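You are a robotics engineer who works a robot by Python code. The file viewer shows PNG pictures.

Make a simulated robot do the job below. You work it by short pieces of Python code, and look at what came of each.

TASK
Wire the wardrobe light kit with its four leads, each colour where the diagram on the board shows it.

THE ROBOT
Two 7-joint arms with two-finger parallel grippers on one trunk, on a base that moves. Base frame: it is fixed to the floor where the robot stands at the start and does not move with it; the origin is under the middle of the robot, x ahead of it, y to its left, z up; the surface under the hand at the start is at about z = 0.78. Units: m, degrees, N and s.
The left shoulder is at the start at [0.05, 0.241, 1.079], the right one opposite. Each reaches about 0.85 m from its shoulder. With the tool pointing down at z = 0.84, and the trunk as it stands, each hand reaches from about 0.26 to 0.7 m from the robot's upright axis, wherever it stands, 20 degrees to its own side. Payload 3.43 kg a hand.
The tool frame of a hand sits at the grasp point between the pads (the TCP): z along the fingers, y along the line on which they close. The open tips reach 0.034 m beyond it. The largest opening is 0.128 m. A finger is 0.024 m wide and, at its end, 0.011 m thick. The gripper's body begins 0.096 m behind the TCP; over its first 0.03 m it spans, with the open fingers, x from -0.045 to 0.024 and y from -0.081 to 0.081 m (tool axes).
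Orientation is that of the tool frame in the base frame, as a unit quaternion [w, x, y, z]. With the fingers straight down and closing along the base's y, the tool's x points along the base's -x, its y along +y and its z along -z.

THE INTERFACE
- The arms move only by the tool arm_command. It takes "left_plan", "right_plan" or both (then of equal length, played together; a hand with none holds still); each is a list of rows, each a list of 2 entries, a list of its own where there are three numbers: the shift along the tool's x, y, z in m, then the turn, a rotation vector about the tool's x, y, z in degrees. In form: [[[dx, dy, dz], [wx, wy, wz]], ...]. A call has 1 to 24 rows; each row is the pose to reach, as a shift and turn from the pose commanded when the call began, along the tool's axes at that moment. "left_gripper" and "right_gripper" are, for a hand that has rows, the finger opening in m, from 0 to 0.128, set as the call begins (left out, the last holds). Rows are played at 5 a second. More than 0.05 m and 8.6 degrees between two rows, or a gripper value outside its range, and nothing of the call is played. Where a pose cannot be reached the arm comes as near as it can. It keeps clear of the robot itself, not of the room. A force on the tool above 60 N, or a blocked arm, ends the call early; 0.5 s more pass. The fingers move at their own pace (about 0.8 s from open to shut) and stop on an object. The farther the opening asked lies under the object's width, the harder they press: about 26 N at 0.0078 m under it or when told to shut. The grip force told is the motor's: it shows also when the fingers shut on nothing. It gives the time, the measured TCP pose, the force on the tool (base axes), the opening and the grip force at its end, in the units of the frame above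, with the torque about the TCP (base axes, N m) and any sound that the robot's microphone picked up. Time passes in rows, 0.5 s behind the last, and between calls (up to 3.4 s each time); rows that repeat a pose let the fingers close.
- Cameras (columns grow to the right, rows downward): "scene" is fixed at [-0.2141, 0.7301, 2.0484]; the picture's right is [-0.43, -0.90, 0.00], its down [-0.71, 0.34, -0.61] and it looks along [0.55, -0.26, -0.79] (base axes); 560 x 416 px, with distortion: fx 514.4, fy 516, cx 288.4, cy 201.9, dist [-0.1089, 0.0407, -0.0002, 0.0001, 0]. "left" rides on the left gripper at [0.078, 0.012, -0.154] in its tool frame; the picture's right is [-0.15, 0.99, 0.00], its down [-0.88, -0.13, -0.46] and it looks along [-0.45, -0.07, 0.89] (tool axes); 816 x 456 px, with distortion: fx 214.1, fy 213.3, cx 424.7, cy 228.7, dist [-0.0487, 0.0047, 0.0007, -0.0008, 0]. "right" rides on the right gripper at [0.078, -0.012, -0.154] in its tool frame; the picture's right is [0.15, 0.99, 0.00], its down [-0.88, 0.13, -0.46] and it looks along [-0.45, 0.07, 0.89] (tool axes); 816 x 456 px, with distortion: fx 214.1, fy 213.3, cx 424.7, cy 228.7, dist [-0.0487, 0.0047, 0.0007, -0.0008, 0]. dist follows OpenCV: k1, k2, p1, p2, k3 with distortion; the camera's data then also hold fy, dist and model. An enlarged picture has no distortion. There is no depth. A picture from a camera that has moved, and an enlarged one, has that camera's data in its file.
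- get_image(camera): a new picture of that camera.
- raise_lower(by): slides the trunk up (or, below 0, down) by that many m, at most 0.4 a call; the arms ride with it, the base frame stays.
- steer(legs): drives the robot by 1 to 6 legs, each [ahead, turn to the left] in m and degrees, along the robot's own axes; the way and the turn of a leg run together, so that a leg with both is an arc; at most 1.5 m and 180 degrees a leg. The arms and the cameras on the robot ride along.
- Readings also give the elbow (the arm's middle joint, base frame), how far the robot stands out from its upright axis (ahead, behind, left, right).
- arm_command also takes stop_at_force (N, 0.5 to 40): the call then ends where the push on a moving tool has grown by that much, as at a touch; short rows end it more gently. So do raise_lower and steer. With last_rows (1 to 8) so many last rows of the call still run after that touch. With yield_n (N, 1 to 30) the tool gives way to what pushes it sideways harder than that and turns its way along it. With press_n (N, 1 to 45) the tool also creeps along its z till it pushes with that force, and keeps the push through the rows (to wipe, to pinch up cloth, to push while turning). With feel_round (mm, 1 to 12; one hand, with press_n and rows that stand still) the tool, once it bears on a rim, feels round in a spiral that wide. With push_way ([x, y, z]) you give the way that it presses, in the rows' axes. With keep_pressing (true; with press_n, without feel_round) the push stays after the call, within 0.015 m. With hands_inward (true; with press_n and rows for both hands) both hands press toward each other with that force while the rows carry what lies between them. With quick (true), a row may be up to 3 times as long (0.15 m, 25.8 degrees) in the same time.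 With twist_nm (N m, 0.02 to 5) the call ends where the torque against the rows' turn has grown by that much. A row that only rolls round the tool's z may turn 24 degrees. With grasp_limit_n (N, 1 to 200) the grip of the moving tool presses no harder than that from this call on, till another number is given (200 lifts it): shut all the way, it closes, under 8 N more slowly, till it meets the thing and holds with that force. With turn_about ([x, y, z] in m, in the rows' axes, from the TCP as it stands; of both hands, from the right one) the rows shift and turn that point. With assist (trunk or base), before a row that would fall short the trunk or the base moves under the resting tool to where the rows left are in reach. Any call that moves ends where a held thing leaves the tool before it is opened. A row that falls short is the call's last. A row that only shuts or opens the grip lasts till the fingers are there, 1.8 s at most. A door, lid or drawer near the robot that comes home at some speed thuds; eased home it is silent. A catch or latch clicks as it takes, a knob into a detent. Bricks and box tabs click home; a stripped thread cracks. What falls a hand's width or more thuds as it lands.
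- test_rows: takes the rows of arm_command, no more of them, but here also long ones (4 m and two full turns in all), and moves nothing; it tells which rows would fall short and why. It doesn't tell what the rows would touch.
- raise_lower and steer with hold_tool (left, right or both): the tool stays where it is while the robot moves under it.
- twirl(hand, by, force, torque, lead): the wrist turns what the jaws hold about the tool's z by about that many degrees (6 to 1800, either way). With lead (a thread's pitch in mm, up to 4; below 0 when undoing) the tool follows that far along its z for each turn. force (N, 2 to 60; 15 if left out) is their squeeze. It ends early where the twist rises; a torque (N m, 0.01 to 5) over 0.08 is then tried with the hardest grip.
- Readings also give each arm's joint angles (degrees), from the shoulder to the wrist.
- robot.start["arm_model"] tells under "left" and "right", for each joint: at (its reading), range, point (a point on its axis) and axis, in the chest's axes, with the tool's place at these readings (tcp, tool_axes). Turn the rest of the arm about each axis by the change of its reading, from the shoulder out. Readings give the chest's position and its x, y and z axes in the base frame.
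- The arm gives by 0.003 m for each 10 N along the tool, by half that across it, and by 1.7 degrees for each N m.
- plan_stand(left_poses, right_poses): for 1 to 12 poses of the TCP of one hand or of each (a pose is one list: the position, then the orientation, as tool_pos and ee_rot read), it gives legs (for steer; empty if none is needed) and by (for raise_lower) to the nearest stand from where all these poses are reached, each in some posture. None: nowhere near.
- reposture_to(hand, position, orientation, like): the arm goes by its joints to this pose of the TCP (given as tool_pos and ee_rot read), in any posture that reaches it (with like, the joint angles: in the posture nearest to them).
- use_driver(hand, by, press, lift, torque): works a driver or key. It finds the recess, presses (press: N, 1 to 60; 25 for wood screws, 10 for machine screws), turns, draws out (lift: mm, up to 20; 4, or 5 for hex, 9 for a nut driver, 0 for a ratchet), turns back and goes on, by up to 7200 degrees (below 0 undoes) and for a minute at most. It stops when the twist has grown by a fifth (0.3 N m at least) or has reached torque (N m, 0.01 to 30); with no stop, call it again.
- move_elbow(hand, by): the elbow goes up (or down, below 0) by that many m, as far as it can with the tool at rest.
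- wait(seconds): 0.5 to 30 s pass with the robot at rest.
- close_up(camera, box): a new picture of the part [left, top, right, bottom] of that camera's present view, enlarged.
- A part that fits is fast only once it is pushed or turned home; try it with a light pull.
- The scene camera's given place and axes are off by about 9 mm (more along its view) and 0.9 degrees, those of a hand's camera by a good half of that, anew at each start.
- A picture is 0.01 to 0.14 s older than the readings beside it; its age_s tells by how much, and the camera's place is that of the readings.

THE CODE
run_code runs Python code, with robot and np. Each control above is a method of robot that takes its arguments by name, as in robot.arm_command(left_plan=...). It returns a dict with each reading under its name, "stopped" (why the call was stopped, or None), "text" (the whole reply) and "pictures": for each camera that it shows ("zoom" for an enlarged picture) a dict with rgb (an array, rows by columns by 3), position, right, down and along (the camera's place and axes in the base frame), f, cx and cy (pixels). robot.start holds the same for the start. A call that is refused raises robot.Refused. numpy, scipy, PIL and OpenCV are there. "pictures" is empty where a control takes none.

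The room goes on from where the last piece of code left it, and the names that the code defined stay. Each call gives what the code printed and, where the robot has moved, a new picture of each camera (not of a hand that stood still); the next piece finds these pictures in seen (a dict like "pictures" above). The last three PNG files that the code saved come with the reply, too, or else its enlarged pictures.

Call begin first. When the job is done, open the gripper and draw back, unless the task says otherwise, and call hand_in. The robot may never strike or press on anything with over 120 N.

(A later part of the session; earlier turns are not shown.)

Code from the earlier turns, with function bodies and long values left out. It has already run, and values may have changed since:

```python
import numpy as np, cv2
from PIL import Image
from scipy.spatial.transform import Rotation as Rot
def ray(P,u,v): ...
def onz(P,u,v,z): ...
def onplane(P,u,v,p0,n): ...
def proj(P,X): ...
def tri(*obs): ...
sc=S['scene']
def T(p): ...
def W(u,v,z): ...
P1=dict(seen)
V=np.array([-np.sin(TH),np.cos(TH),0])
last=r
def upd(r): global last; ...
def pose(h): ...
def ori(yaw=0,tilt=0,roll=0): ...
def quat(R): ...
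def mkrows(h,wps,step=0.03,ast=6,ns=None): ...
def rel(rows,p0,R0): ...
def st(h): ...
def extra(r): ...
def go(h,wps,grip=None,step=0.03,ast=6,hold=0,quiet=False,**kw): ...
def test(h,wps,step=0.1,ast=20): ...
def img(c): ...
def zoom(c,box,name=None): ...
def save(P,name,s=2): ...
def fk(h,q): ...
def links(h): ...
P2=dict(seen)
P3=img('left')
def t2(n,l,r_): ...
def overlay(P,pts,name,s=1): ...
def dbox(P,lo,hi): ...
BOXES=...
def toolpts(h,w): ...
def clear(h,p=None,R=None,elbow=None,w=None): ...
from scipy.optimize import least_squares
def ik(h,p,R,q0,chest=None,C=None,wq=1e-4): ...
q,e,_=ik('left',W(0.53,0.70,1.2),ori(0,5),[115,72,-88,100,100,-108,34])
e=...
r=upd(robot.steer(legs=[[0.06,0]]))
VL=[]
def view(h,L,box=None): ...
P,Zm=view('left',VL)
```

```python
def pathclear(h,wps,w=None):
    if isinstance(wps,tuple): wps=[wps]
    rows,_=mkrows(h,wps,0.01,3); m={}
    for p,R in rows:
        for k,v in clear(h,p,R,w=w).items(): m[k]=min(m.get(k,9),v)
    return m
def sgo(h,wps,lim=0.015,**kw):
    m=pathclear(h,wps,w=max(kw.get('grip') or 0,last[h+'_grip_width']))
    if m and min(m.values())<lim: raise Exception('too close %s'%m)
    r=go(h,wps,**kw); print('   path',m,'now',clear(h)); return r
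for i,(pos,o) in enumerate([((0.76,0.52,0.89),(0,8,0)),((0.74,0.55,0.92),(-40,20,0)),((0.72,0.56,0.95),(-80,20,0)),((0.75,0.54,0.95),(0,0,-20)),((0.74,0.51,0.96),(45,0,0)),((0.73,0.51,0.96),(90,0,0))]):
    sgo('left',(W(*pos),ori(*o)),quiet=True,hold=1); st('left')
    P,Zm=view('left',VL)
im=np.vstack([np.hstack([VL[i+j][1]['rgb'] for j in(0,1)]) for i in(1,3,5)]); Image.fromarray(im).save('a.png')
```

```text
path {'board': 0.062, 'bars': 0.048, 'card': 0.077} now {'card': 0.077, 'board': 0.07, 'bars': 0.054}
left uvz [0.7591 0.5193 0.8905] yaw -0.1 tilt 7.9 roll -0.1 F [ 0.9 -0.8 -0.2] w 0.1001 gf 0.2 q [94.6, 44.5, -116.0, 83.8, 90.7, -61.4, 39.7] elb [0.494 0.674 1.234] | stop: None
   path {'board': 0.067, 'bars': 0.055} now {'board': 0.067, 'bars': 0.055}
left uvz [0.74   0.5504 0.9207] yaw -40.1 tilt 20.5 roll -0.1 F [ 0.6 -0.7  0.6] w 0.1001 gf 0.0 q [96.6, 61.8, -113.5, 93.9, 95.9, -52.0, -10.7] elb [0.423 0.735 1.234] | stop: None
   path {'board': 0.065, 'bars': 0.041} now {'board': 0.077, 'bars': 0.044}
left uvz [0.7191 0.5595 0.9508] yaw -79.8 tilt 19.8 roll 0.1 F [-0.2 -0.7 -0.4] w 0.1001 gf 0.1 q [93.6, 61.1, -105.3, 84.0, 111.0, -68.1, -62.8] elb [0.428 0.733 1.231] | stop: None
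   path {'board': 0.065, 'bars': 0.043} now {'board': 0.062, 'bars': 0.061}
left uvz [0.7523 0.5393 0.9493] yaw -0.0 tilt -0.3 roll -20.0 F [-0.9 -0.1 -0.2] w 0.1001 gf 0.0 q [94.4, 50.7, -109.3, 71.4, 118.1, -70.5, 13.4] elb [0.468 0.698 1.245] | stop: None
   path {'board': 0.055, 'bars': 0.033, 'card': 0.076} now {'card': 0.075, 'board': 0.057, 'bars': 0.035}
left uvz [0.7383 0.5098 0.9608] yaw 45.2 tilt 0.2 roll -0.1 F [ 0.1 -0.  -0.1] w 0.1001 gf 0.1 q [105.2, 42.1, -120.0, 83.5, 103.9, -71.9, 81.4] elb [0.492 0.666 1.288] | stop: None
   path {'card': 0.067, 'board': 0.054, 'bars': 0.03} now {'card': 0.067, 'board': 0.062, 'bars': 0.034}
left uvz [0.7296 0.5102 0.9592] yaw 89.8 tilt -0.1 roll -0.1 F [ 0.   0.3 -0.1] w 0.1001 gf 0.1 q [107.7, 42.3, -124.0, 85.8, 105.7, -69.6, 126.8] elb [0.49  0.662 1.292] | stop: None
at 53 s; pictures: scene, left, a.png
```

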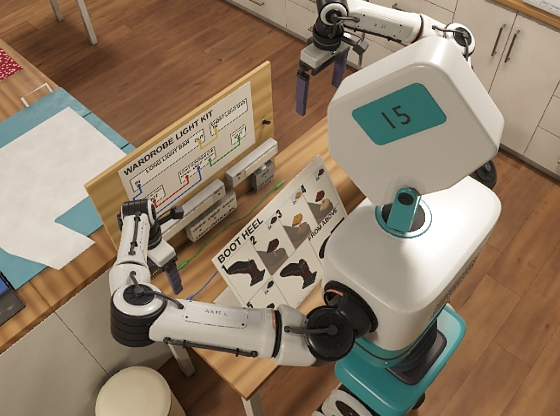

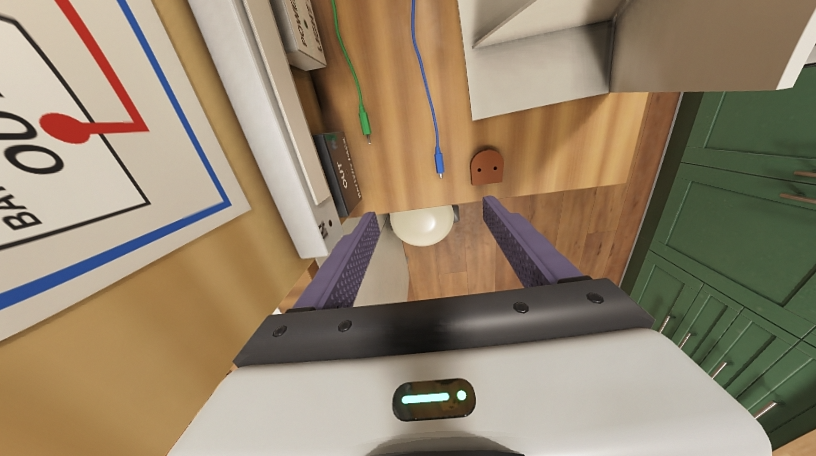

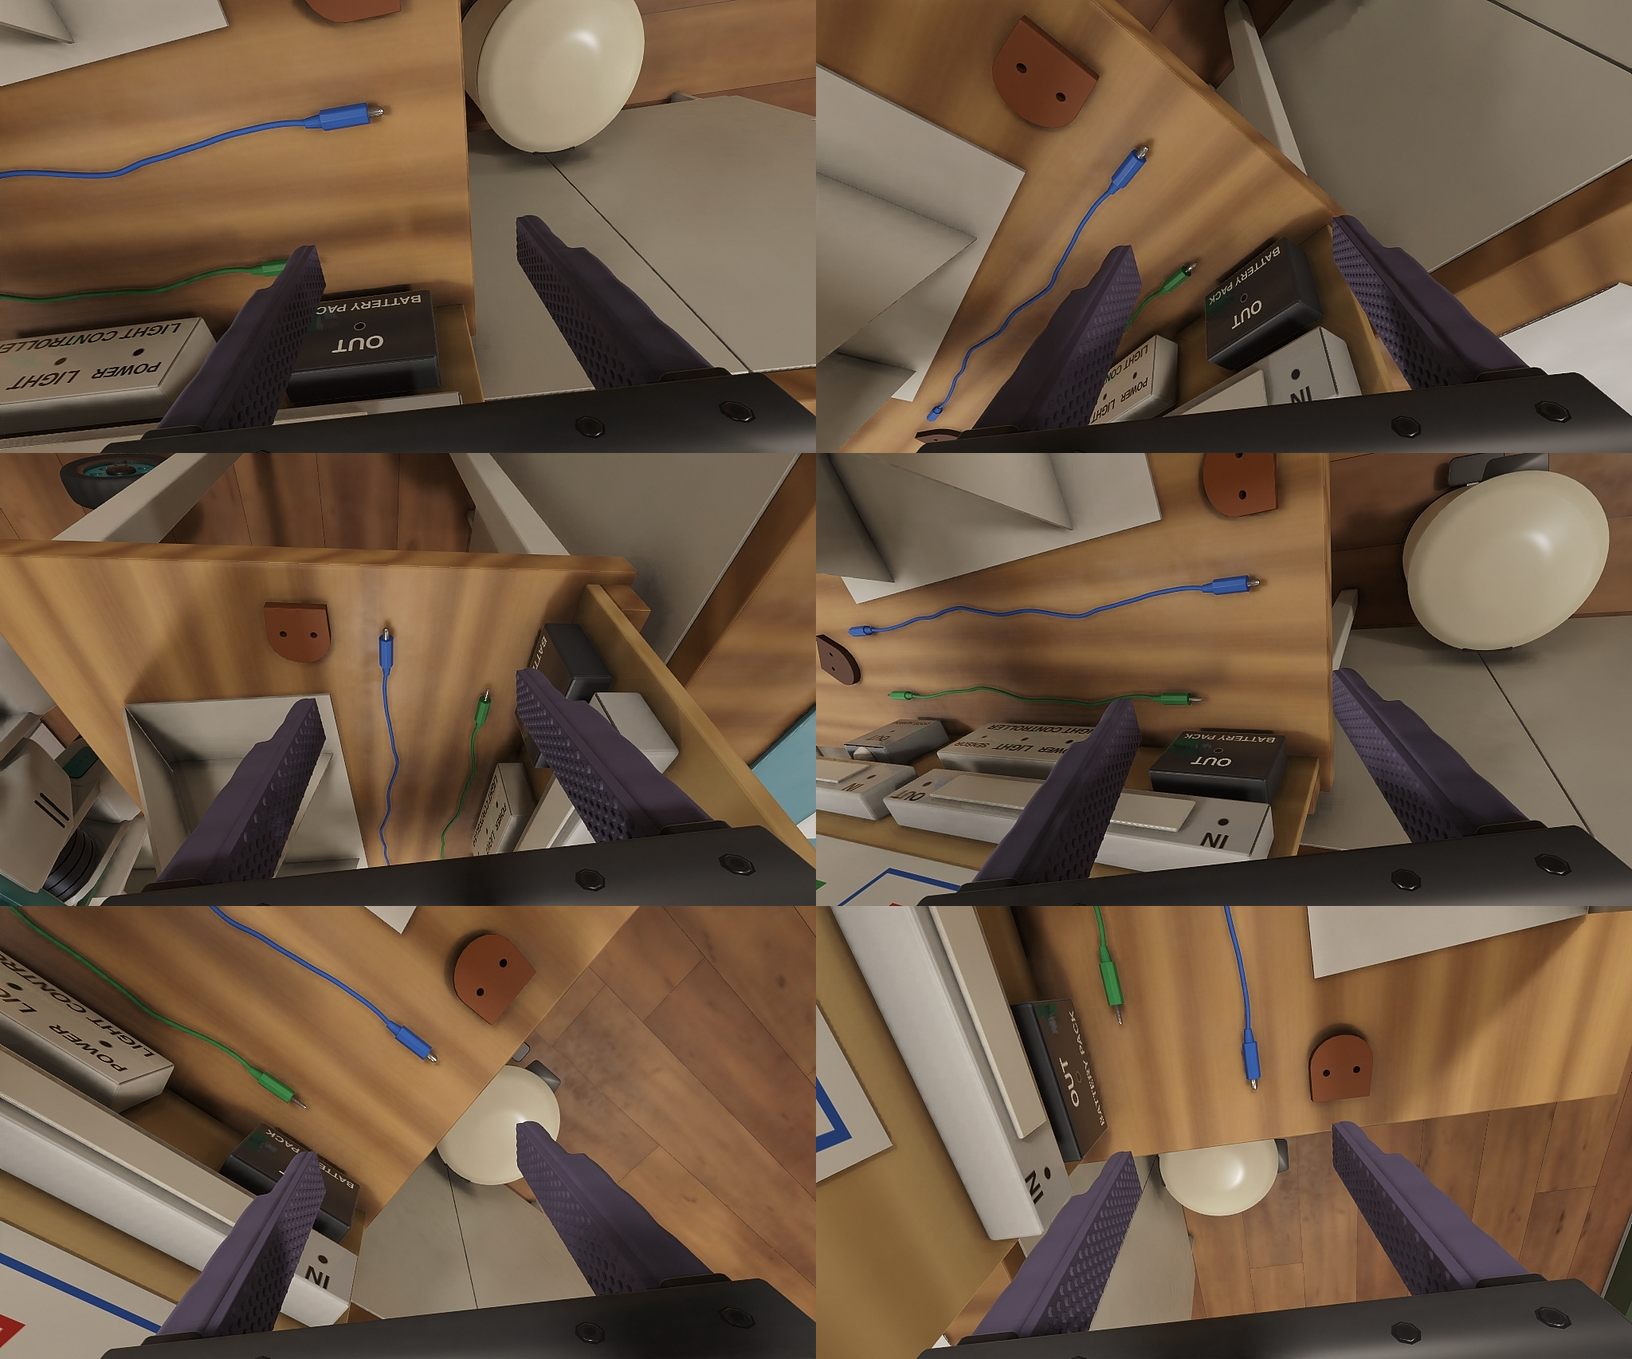

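```python
def dot(P,u,v,r=7):
    g=P['rgb'].astype(float).mean(2); 
    for it in range(3):
        x0,y0=int(round(u)),int(round(v)); ys,xs=np.mgrid[max(y0-r,0):min(y0+r+1,g.shape[0]),max(x0-r,0):min(x0+r+1,g.shape[1])]
        a=g[ys,xs]; m=((xs-u)**2+(ys-v)**2)<=r*r; bg=np.percentile(a[m],75); lo=a[m].min()
        w=np.clip((bg-a)/(bg-lo+1e-6)-0.35,0,0.35)*m
        u,v=(w*xs).sum()/w.sum(),(w*ys).sum()/w.sum()
    return u,v
OBS=[]  # hand,P,name,u,v
def add(h,P,d,off=(0,0),s=1):
    for n,(u,v) in d.items():
        u=(u-off[0]+.5)/s-.5;v=(v-off[1]+.5)/s-.5
        if n not in('foot','bat','footR') and not n.startswith('_'):
            u2,v2=dot(P,u,v)
            if np.hypot(u2-u,v2-v)<2.5:u,v=u2,v2
            else: print('kept',n,u,v,u2,v2)
        OBS.append((h,P,n,u,v))
add('left',VL[0][1],dict(bat=(570,376),longIN=(635,451),POWER=(318,407),LIGHT=(226,417),SENSOR=(138,428),longOUT=(79,514),foot=(444,42)),s=1.5)
add('left',VL[1][1],dict(bat=(360,326),POWER=(139,352),LIGHT=(61,361),foot=(224,27)))
add('left',VL[2][1],dict(hA=(1021,68),hB=(1061,97),bat=(1244,297),longIN=(1295,374),POWER=(1139,376),LIGHT=(1105,397),foot=(1025,171)),(816,0))
add('left',VL[3][1],dict(hA=(283,634),hB=(312,635),foot=(330,695)),(0,453))
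add('left',VL[4][1],dict(hB=(1242,494),bat=(1219,750),longIN=(1222,821),LIGHT=(1014,738),longOUT=(914,785),shortIN=(871,773),foot=(1161,519)),(816,453))
add('left',VL[5][1],dict(hA=(503,963),hB=(480,992),longIN=(323,1259),POWER=(98,1042),LIGHT=(14,986),foot=(402,933)),(0,906))
add('left',VL[6][1],dict(hA=(1356,1069),hB=(1326,1073),bat=(1078,1077),longIN=(1047,1172),foot=(1316,977)),(816,906))
CAL={'left':np.zeros(6),'right':np.zeros(6)}
def cal(h,P,c=None):
    c=CAL[h] if c is None else c
    Rc=np.stack([P['right'],P['down'],P['along']],1); Q=dict(P); Q['position']=P['position']+Rc@c[:3]
    R2=Rc@Rot.from_rotvec(c[3:]).as_matrix(); Q['right'],Q['down'],Q['along']=R2.T; return Q
PT={}
def BA(verbose=True):
    names=[n for n in dict.fromkeys(o[2] for o in OBS) if sum(o[2]==n for o in OBS)>1]
    obs=[o for o in OBS if o[2] in names]
    X0=np.array([tri(*[(o[1],o[3],o[4]) for o in obs if o[2]==n])[0] for n in names])
    views=list(dict.fromkeys(tuple(o[1]['position']) for o in obs)); vi=[views.index(tuple(o[1]['position'])) for o in obs]
    nv=len(views)
    def f(x):
        c={'left':x[:6],'right':x[6:12]}; X=x[12:12+3*len(names)].reshape(-1,3); dv=x[12+3*len(names):].reshape(-1,6); res=[]
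        for (h,P,n,u,v),k in zip(obs,vi):
            Q=cal(h,P,c[h]+dv[k]); d=X[names.index(n)]-Q['position']; z=d@Q['along']
            res+=[(d@Q['right']/z*P['f']+P['cx']-u)/0.5,(d@Q['down']/z*P['f']+P['cy']-v)/0.5]
        return np.r_[res,x[:12]/np.tile([.004]*3+[.007]*3,2),(dv/np.array([.0005]*3+[.0015]*3)).ravel()]
    s=least_squares(f,np.r_[np.zeros(12),X0.ravel(),np.zeros(6*nv)],x_scale=0.001)
    CAL['left'],CAL['right']=s.x[:6],s.x[6:12]
    sd=np.sqrt(np.diag(np.linalg.inv(s.jac.T@s.jac)))
    for i,n in enumerate(names):
        PT[n]=s.x[12+3*i:15+3*i]
        if verbose: print(n,T(PT[n]),sd[12+3*i:15+3*i])
    print('cal',CAL,'sd',sd[:12]); r_=s.fun[:2*len(obs)]*0.5; print('rms px',r_.std(),'max',abs(r_).max(),obs[abs(r_).argmax()//2][2])
    print('view dev',abs(s.x[12+3*len(names):].reshape(-1,6)).max(0))
BA()
```

```text
kept LIGHT 150.5 277.8333333333333 150.91860218061382 280.64484491770816
kept POWER 323.0 376.0 318.42849406887973 374.8980343327634
kept LIGHT 289.0 397.0 283.62701784912866 394.392680532624
kept LIGHT 198.0 285.0 197.30900699089224 294.0424775390992
kept longOUT 98.0 332.0 93.75112128112379 325.88312374945195
kept shortIN 55.0 320.0 54.918346596597445 323.42869727318265
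kept POWER 98.0 136.0 105.05166229356719 137.5210664371064
bat [0.8322 0.4754 0.8258] [0.0008 0.0007 0.0019]
longIN [0.832  0.5113 0.9099] [0.0007 0.0008 0.0017]
POWER [0.8387 0.311  0.8245] [0.0016 0.0016 0.0022]
LIGHT [0.8313 0.2624 0.8352] [0.0018 0.002  0.0022]
longOUT [0.8273 0.2422 0.9273] [0.0026 0.0023 0.0024]
foot [0.6552 0.4329 0.7795] [0.0008 0.001  0.0021]
hA [0.6244 0.5023 0.7841] [0.0009 0.0009 0.002 ]
hB [0.6485 0.5022 0.7844] [0.0007 0.0008 0.002 ]
cal {'left': array([-0.0037, -0.0065, -0.0002, -0.0022,  0.004 , -0.0291]), 'right': array([-0.,  0.,  0., -0., -0.,  0.])} sd [0.0011 0.0012 0.002  0.0025 0.0037 0.0049 0.004  0.004  0.004  0.007
 0.007  0.007 ]
rms px 0.8795294250709661 max 4.503769231342403 LIGHT
view dev [0.0008 0.0006 0.0016 0.0015 0.006  0.0019]
at 53 s; pictures: none, as the robot has not moved
```

```python
def sheet(obs,name='a.png',R_=20,s=4,cols=9):
    tiles=[]
    for i,(h,P,n,u,v) in obs:
        M=np.array([[s,0,(R_-u)*s],[0,s,(R_-v)*s]]); t=cv2.warpAffine(P['rgb'],M,(2*R_*s,2*R_*s),flags=cv2.INTER_CUBIC)
        cv2.drawMarker(t,(R_*s,R_*s),(255,0,255),cv2.MARKER_CROSS,8,1)
        if n in PT:
            q=proj(cal(h,P),PT[n])[0]; cv2.circle(t,(int(round((q[0]-u+R_)*s)),int(round((q[1]-v+R_)*s))),3,(0,255,0),1)
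        cv2.putText(t,'%d %s'%(i,n),(2,12),0,0.45,(255,255,0),1); tiles.append(t)
    while len(tiles)%cols: tiles.append(np.zeros_like(tiles[0]))
    Image.fromarray(np.vstack([np.hstack(tiles[i:i+cols]) for i in range(0,len(tiles),cols)])).save(name)
sheet(list(enumerate(OBS)))
```

```text
at 53 s; pictures: a.png
```

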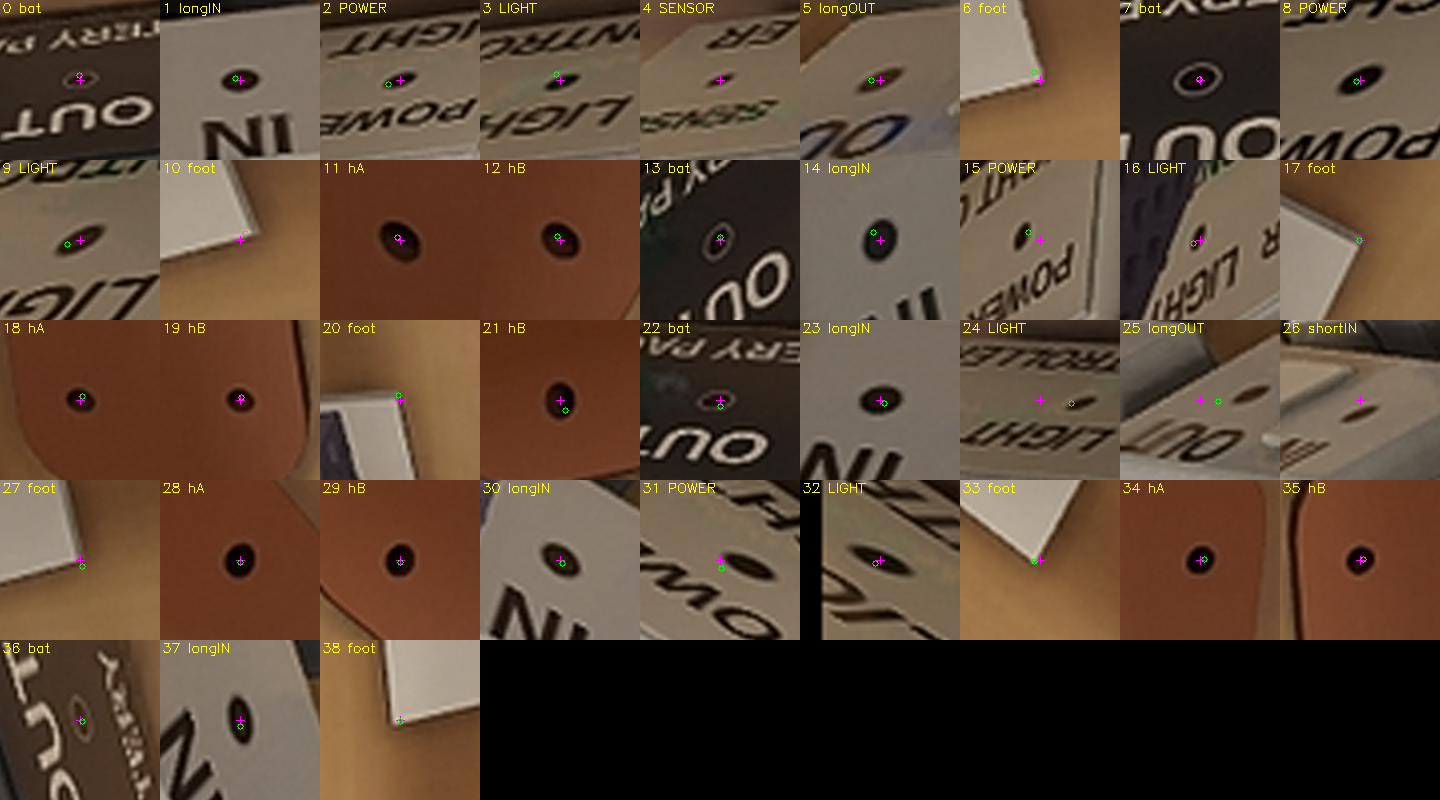

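```python
def fix(i,dx,dy,s=4):
    h,P,n,u,v=OBS[i]; OBS[i]=(h,P,n,u+dx/s,v+dy/s)
for i,d in {0:(0,-1),2:(2,-1),3:(3,1),7:(-2,-1),13:(-1,1),15:(-17,-3),16:(-1,-1),22:(-3,0),24:(43,3),25:(52,-6),26:(4,13),31:(28,6),32:(0,-1)}.items(): fix(i,*d)
OBS=[o for o in OBS if o[2]!='foot']
BA()
```

```text
bat [0.8311 0.4731 0.8293] [0.0009 0.0008 0.002 ]
longIN [0.8314 0.5086 0.9147] [0.0008 0.0008 0.0018]
POWER [0.8298 0.3151 0.8294] [0.0016 0.0017 0.0023]
LIGHT [0.8294 0.2565 0.8294] [0.0019 0.0022 0.0024]
longOUT [0.8296 0.2254 0.9146] [0.0028 0.0027 0.0026]
hA [0.6247 0.5061 0.7878] [0.001  0.0009 0.0021]
hB [0.6487 0.5053 0.788 ] [0.0008 0.0008 0.0021]
cal {'left': array([-0.0044, -0.001 , -0.0014,  0.0089, -0.0001, -0.0012]), 'right': array([ 0., -0., -0.,  0.,  0.,  0.])} sd [0.0011 0.0013 0.0022 0.0026 0.0038 0.005  0.004  0.004  0.004  0.007
 0.007  0.007 ]
rms px 0.1274108833666506 max 0.33010976263460634 longIN
view dev [0.0006 0.0003 0.0003 0.0007 0.0017 0.0011]
at 53 s; pictures: none, as the robot has not moved
```

```python
Pr=img('right'); save(Pr,'a.png'); save(P2['right'],'b.png')
X,e=tri((Pr,409,70),(P2['right'],232,132),(P1['right'],472,237),(sc,356,156));print('toe',T(X),e)
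X,e=tri((Pr,235,48),(P2['right'],101,112),(P1['right'],351,247));print('heel',T(X),e)
```

```text
toe [ 0.5687 -0.0599  1.0175] [0.0075, 0.0052, 0.0049, 0.013]
heel [ 0.5616 -0.3268  0.9754] [0.001, 0.0036, 0.0045]
at 53 s; pictures: a.png, b.png
```

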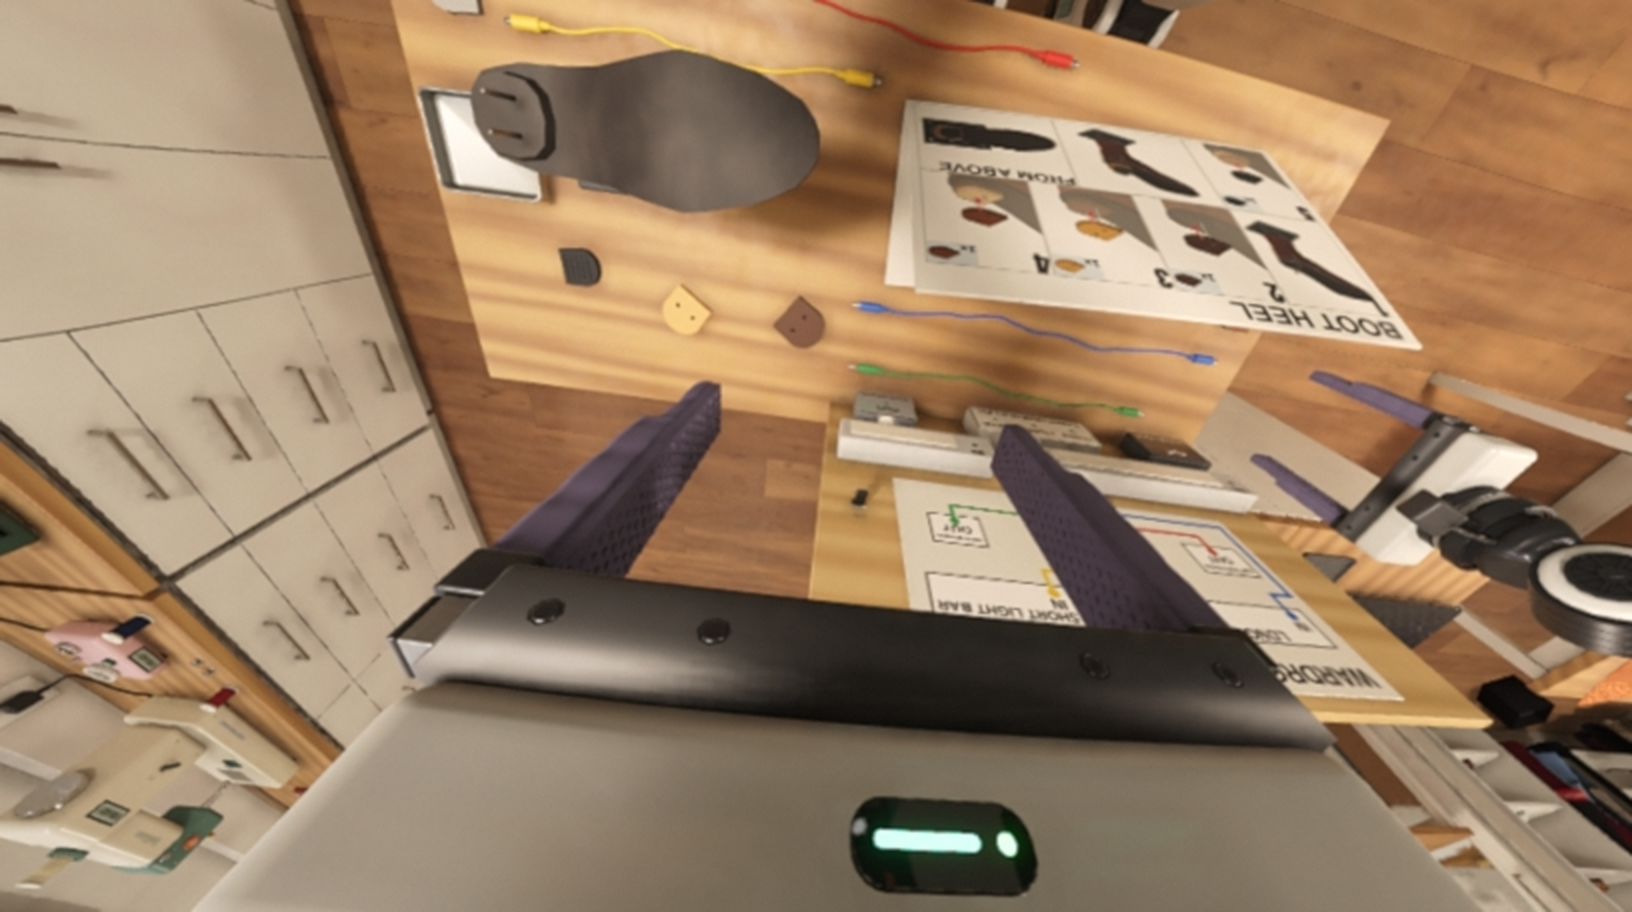

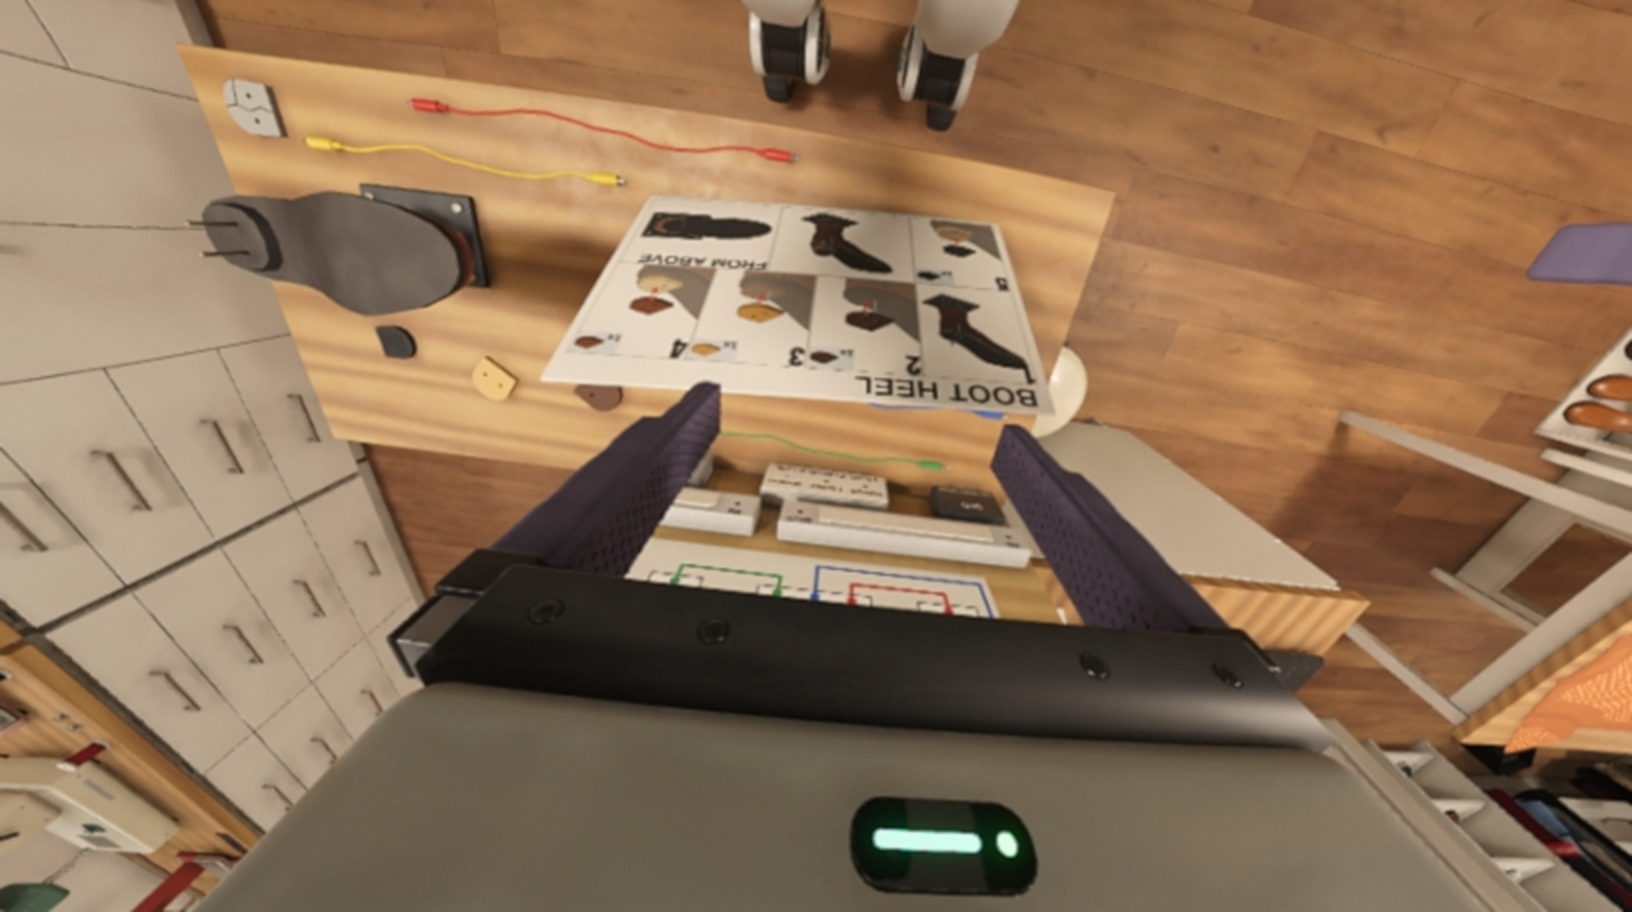

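```python
BOXES['boot']=([0.505,-0.34,0.78],[0.63,-0.06,1.04])
VR=[]
sgo('right',(W(0.76,0.10,1.10),ori(0,0)),grip=0.1,quiet=True,hold=1); view('right',VR,[220,70,628,298]); st('right')
for i,(pos,o) in enumerate([((0.765,0.12,0.97),(0,3,0)),((0.765,-0.08,0.97),(0,3,0)),((0.77,-0.09,0.93),(20,5,20)),((0.75,-0.10,0.97),(-45,0,0)),((0.75,-0.10,0.95),(-90,-25,0))]):
    try:
        sgo('right',(W(*pos),ori(*o)),quiet=True,hold=1,lim=0.02); st('right')
    except Exception as e: print(e); break
    view('right',VR,[220,70,628,298])
    if min(clear('right').values())<0.02: break
tl=[v[1]['rgb'] for v in VR]
while len(tl)%2: tl.append(tl[0]*0)
Image.fromarray(np.vstack([np.hstack(tl[i:i+2]) for i in range(0,len(tl),2)])).save('a.png')
```

```text
path {'board': 0.055, 'switch': 0.065} now {'board': 0.054, 'switch': 0.065}
right uvz [0.7608 0.0995 1.0982] yaw 0.2 tilt 0.0 roll 0.1 F [-1.  -0.8  0.6] w 0.1001 gf 0.1 q [106.3, 21.3, -98.0, 69.4, -75.2, 93.4, -132.8] elb [ 0.542 -0.108  1.311] | stop: None
   path {'board': 0.054, 'switch': 0.06, 'bars': 0.046, 'card': 0.067} now {'card': 0.064, 'board': 0.056, 'bars': 0.046, 'switch': 0.061}
right uvz [0.7644 0.1207 0.968 ] yaw -0.2 tilt 3.1 roll -0.1 F [-0.4 -0.   0. ] w 0.1001 gf 0.0 q [94.6, 20.3, -102.7, 73.8, -85.2, 78.8, -126.8] elb [ 0.556 -0.1    1.256] | stop: None
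   path {'card': 0.063, 'board': 0.055, 'bars': 0.046, 'switch': 0.035, 'boot': 0.076} now {'board': 0.058, 'bars': 0.05, 'switch': 0.056, 'boot': 0.078}
right uvz [ 0.7658 -0.0807  0.9711] yaw 0.3 tilt 3.2 roll 0.1 F [0.3 0.2 0.4] w 0.1001 gf 0.1 q [97.3, 45.1, -105.9, 78.0, -84.2, 77.8, -148.4] elb [ 0.491 -0.216  1.253] | stop: None
SHORT [ 0.77 -0.09  0.93]
   path {'board': 0.06, 'bars': 0.051, 'switch': 0.057, 'boot': 0.054} now {'board': 0.066, 'bars': 0.059, 'switch': 0.068, 'boot': 0.058}
right uvz [ 0.7685 -0.0844  0.9442] yaw 11.8 tilt 3.0 roll 12.5 F [ 0.4 -0.1 -0.7] w 0.1001 gf 0.0 q [83.8, 47.5, -90.4, 68.8, -80.0, 78.8, -172.0] elb [ 0.479 -0.227  1.208] | stop: None
   path {'board': 0.058, 'bars': 0.049, 'switch': 0.059, 'boot': 0.058} now {'board': 0.061, 'bars': 0.064, 'switch': 0.065, 'boot': 0.061}
right uvz [ 0.7495 -0.101   0.9726] yaw -44.9 tilt 0.2 roll 0.2 F [-0.7 -0.2  0.9] w 0.1001 gf 0.1 q [91.1, 48.3, -96.3, 78.0, -88.3, 84.6, -105.7] elb [ 0.479 -0.227  1.233] | stop: None
   path {'board': 0.063, 'bars': 0.062, 'switch': 0.065, 'boot': 0.052} now {'board': 0.066, 'bars': 0.077, 'boot': 0.053}
right uvz [ 0.7509 -0.1011  0.9482] yaw -89.7 tilt -25.0 roll -0.2 F [0.3 0.1 0.2] w 0.1001 gf 0.0 q [80.9, 53.2, -88.2, 66.4, -67.8, 78.1, -81.4] elb [ 0.459 -0.248  1.203] | stop: None
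at 67 s; pictures: scene, right, a.png
```

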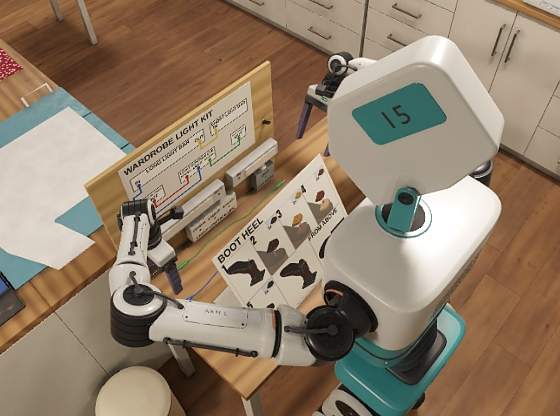

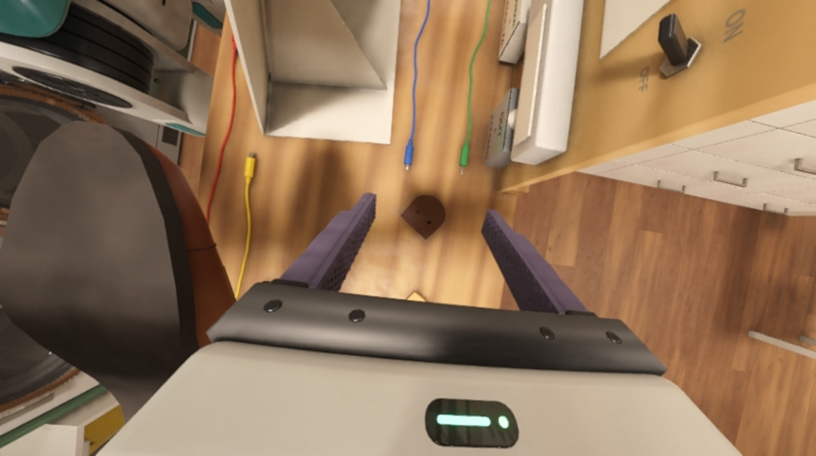

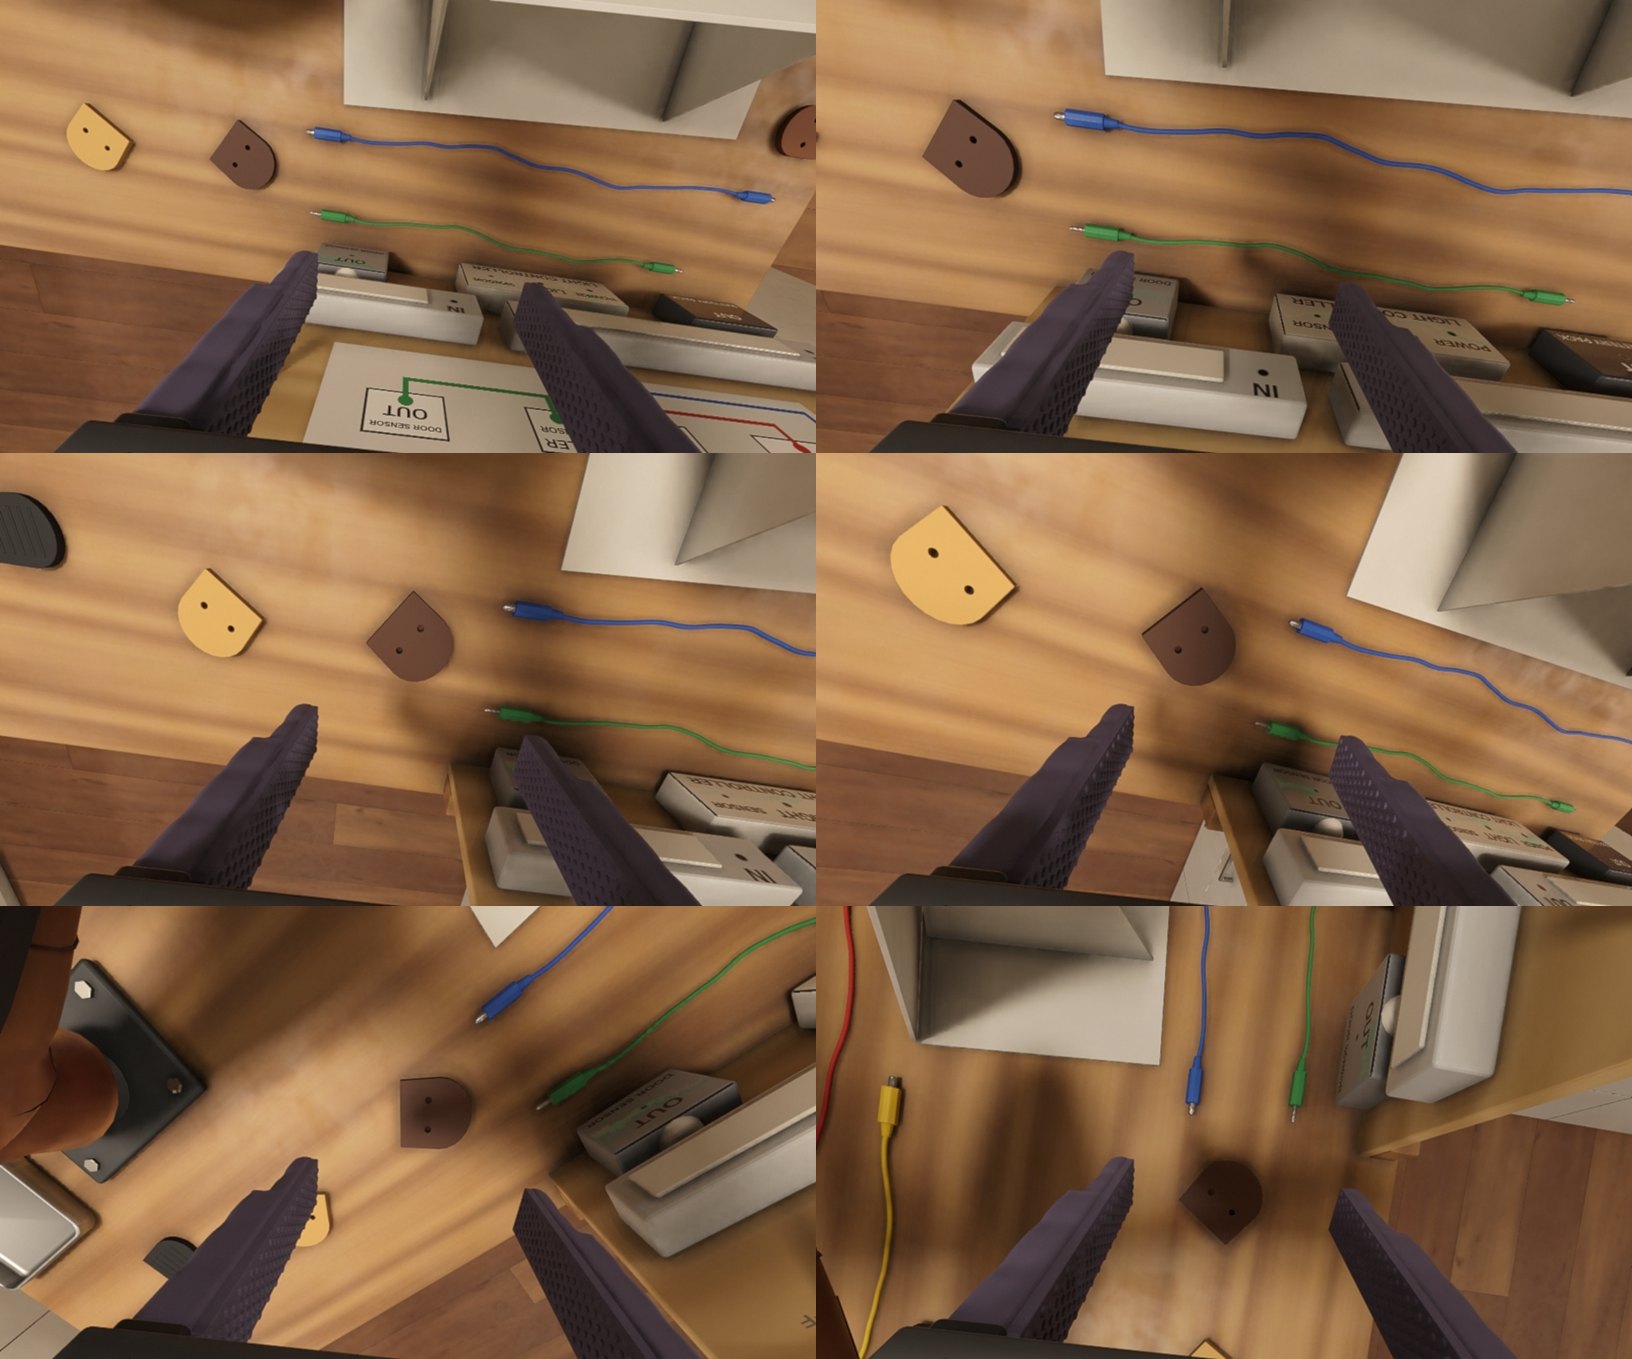

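```python
n0=len(OBS)
add('right',VR[0][1],dict(yA=(86,130),yB=(107,148),bA=(247,148),bB=(235,165),shortIN=(453,301),SENSOR=(491,277),hB=(802,145)))
add('right',VR[1][1],dict(bA=(973,140),bB=(959,164),shortIN=(1263,372),SENSOR=(1318,316),POWER=(1452,334)),(816,0))
add('right',VR[2][1],dict(yA=(204,605),yB=(231,629),bA=(420,629),bB=(399,650),shortIN=(741,857),SENSOR=(723,795),LIGHT=(779,802)),(0,453))
add('right',VR[3][1],dict(yA=(933,552),yB=(969,590),bA=(1205,630),bB=(1178,650),longOUT=(1543,886)),(816,453))
add('right',VR[4][1],dict(bA=(428,1101),bB=(428,1130)),(0,906))
add('right',VR[5][1],dict(bA=(1211,1192),bB=(1232,1212)),(816,906))
BA(); sheet(list(enumerate(OBS))[n0:])
```

```text
kept shortIN 453.0 301.0 452.5410471401351 305.2891745804326
kept SENSOR 491.0 277.0 490.75781200963695 279.7403815696093
kept LIGHT 779.0 349.0 786.5680396301766 351.7309697522713
bat [0.8317 0.4735 0.8304] [0.0006 0.0005 0.0015]
longIN [0.8319 0.5092 0.9162] [0.0006 0.0005 0.0014]
POWER [0.8303 0.3155 0.8317] [0.0006 0.0007 0.0014]
LIGHT [0.8312 0.2549 0.8296] [0.0007 0.0007 0.0014]
SENSOR [0.8296 0.1993 0.8338] [0.0006 0.0008 0.0015]
longOUT [0.8303 0.226  0.9171] [0.0008 0.001  0.0015]
hA [0.6242 0.5058 0.7888] [0.0006 0.0006 0.0015]
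hB [0.6483 0.5051 0.7889] [0.0006 0.0005 0.0014]
shortIN [0.8294 0.1474 0.918 ] [0.0007 0.0008 0.0015]
yA [ 0.7506 -0.2482  0.7879] [0.0012 0.0013 0.0035]
yB [ 0.765 -0.229  0.788] [0.0012 0.0011 0.0033]
bA [ 0.742  -0.0807  0.7906] [0.0006 0.0007 0.002 ]
bB [ 0.7613 -0.0949  0.7901] [0.0006 0.0007 0.0021]
cal {'left': array([-0.0043, -0.    , -0.0035,  0.0092,  0.0008, -0.0046]), 'right': array([-0.0068, -0.0024,  0.0053, -0.0001,  0.0061, -0.0007])} sd [0.001  0.0011 0.0016 0.0024 0.0029 0.0022 0.0011 0.0014 0.0016 0.0036
 0.0031 0.002 ]
rms px 0.22160591340692698 max 0.9033797432308575 SENSOR
view dev [0.0005 0.0003 0.0003 0.0006 0.0014 0.0013]
at 67 s; pictures: a.png
```

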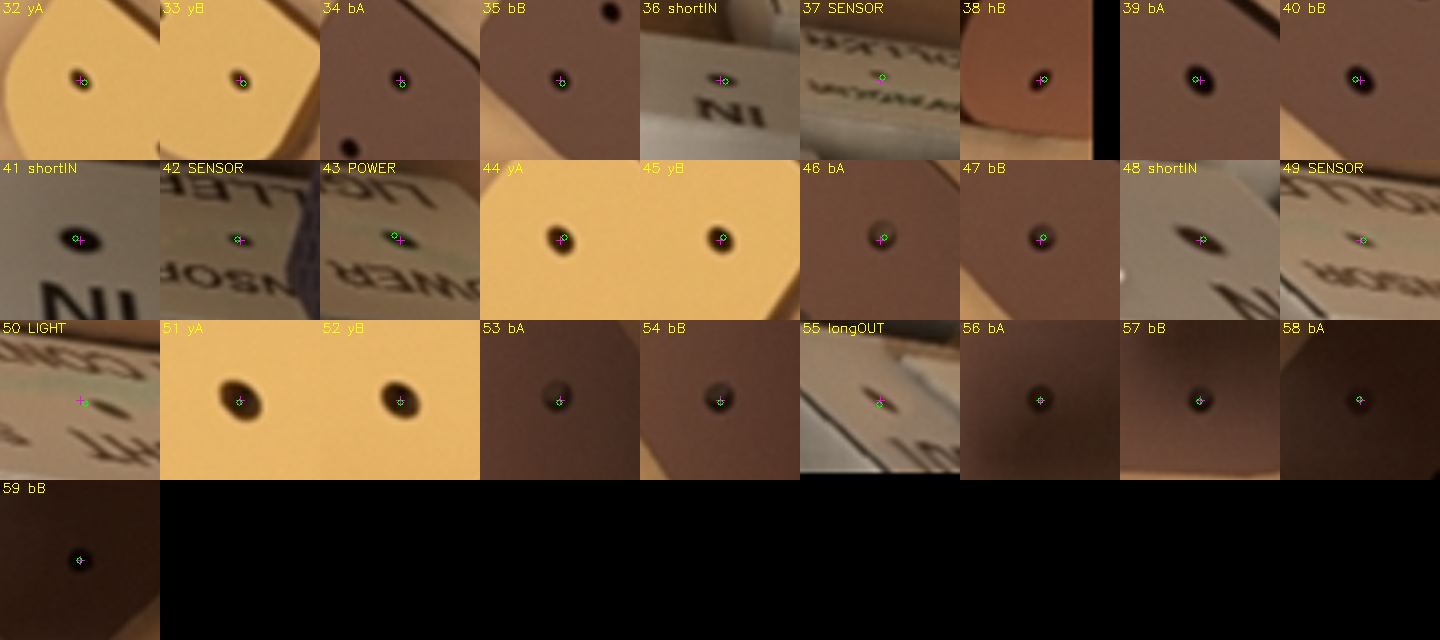

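```python
for i,d in {50:(30,10),37:(0,-5),46:(2,-4),47:(2,-2),53:(-2,-4),54:(-1,-3),56:(0,-1),57:(1,-2),36:(0,-1)}.items(): fix(i,*d)
BA()
Za=zoom('right',[370,120,506,196],'a.png')
Zb=zoom('left',[340,105,476,181],'b.png')
Zc=zoom('right',[340,170,540,282])
p,R=pose('right'); w=last['right_grip_width']
overlay(cal('right',Zc),[p+R@np.array([x,y*(w/2+t),z]) for x in(-.012,.012) for y in(-1,1) for t in(0,.011) for z in(.034,)],'c.png',2)
```

```text
bat [0.8313 0.4738 0.8307] [0.0006 0.0005 0.0014]
longIN [0.8315 0.5093 0.9159] [0.0006 0.0005 0.0014]
POWER [0.8305 0.3162 0.8314] [0.0006 0.0007 0.0014]
LIGHT [0.8302 0.2582 0.8317] [0.0007 0.0007 0.0014]
SENSOR [0.8299 0.1997 0.8324] [0.0006 0.0008 0.0015]
longOUT [0.8306 0.227  0.9165] [0.0008 0.001  0.0015]
hA [0.6248 0.5057 0.7892] [0.0006 0.0006 0.0015]
hB [0.6488 0.505  0.7893] [0.0006 0.0005 0.0014]
shortIN [0.83   0.1478 0.917 ] [0.0007 0.0008 0.0015]
yA [ 0.7508 -0.2481  0.789 ] [0.0012 0.0013 0.0035]
yB [ 0.7653 -0.2289  0.789 ] [0.0012 0.0011 0.0033]
bA [ 0.742  -0.0809  0.7899] [0.0006 0.0007 0.002 ]
bB [ 0.7614 -0.095   0.7898] [0.0006 0.0007 0.0021]
cal {'left': array([-0.0046, -0.0006, -0.0024,  0.0077,  0.0022, -0.0059]), 'right': array([-0.0064, -0.0019,  0.0054,  0.0007,  0.005 , -0.0017])} sd [0.001  0.0011 0.0016 0.0024 0.0029 0.0022 0.0011 0.0014 0.0016 0.0036
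 0.0031 0.002 ]
rms px 0.13582706773736428 max 0.5581609030524532 shortIN
view dev [0.0005 0.0003 0.0003 0.001  0.0012 0.0015]
at 67 s; pictures: a.png, b.png, c.png
```

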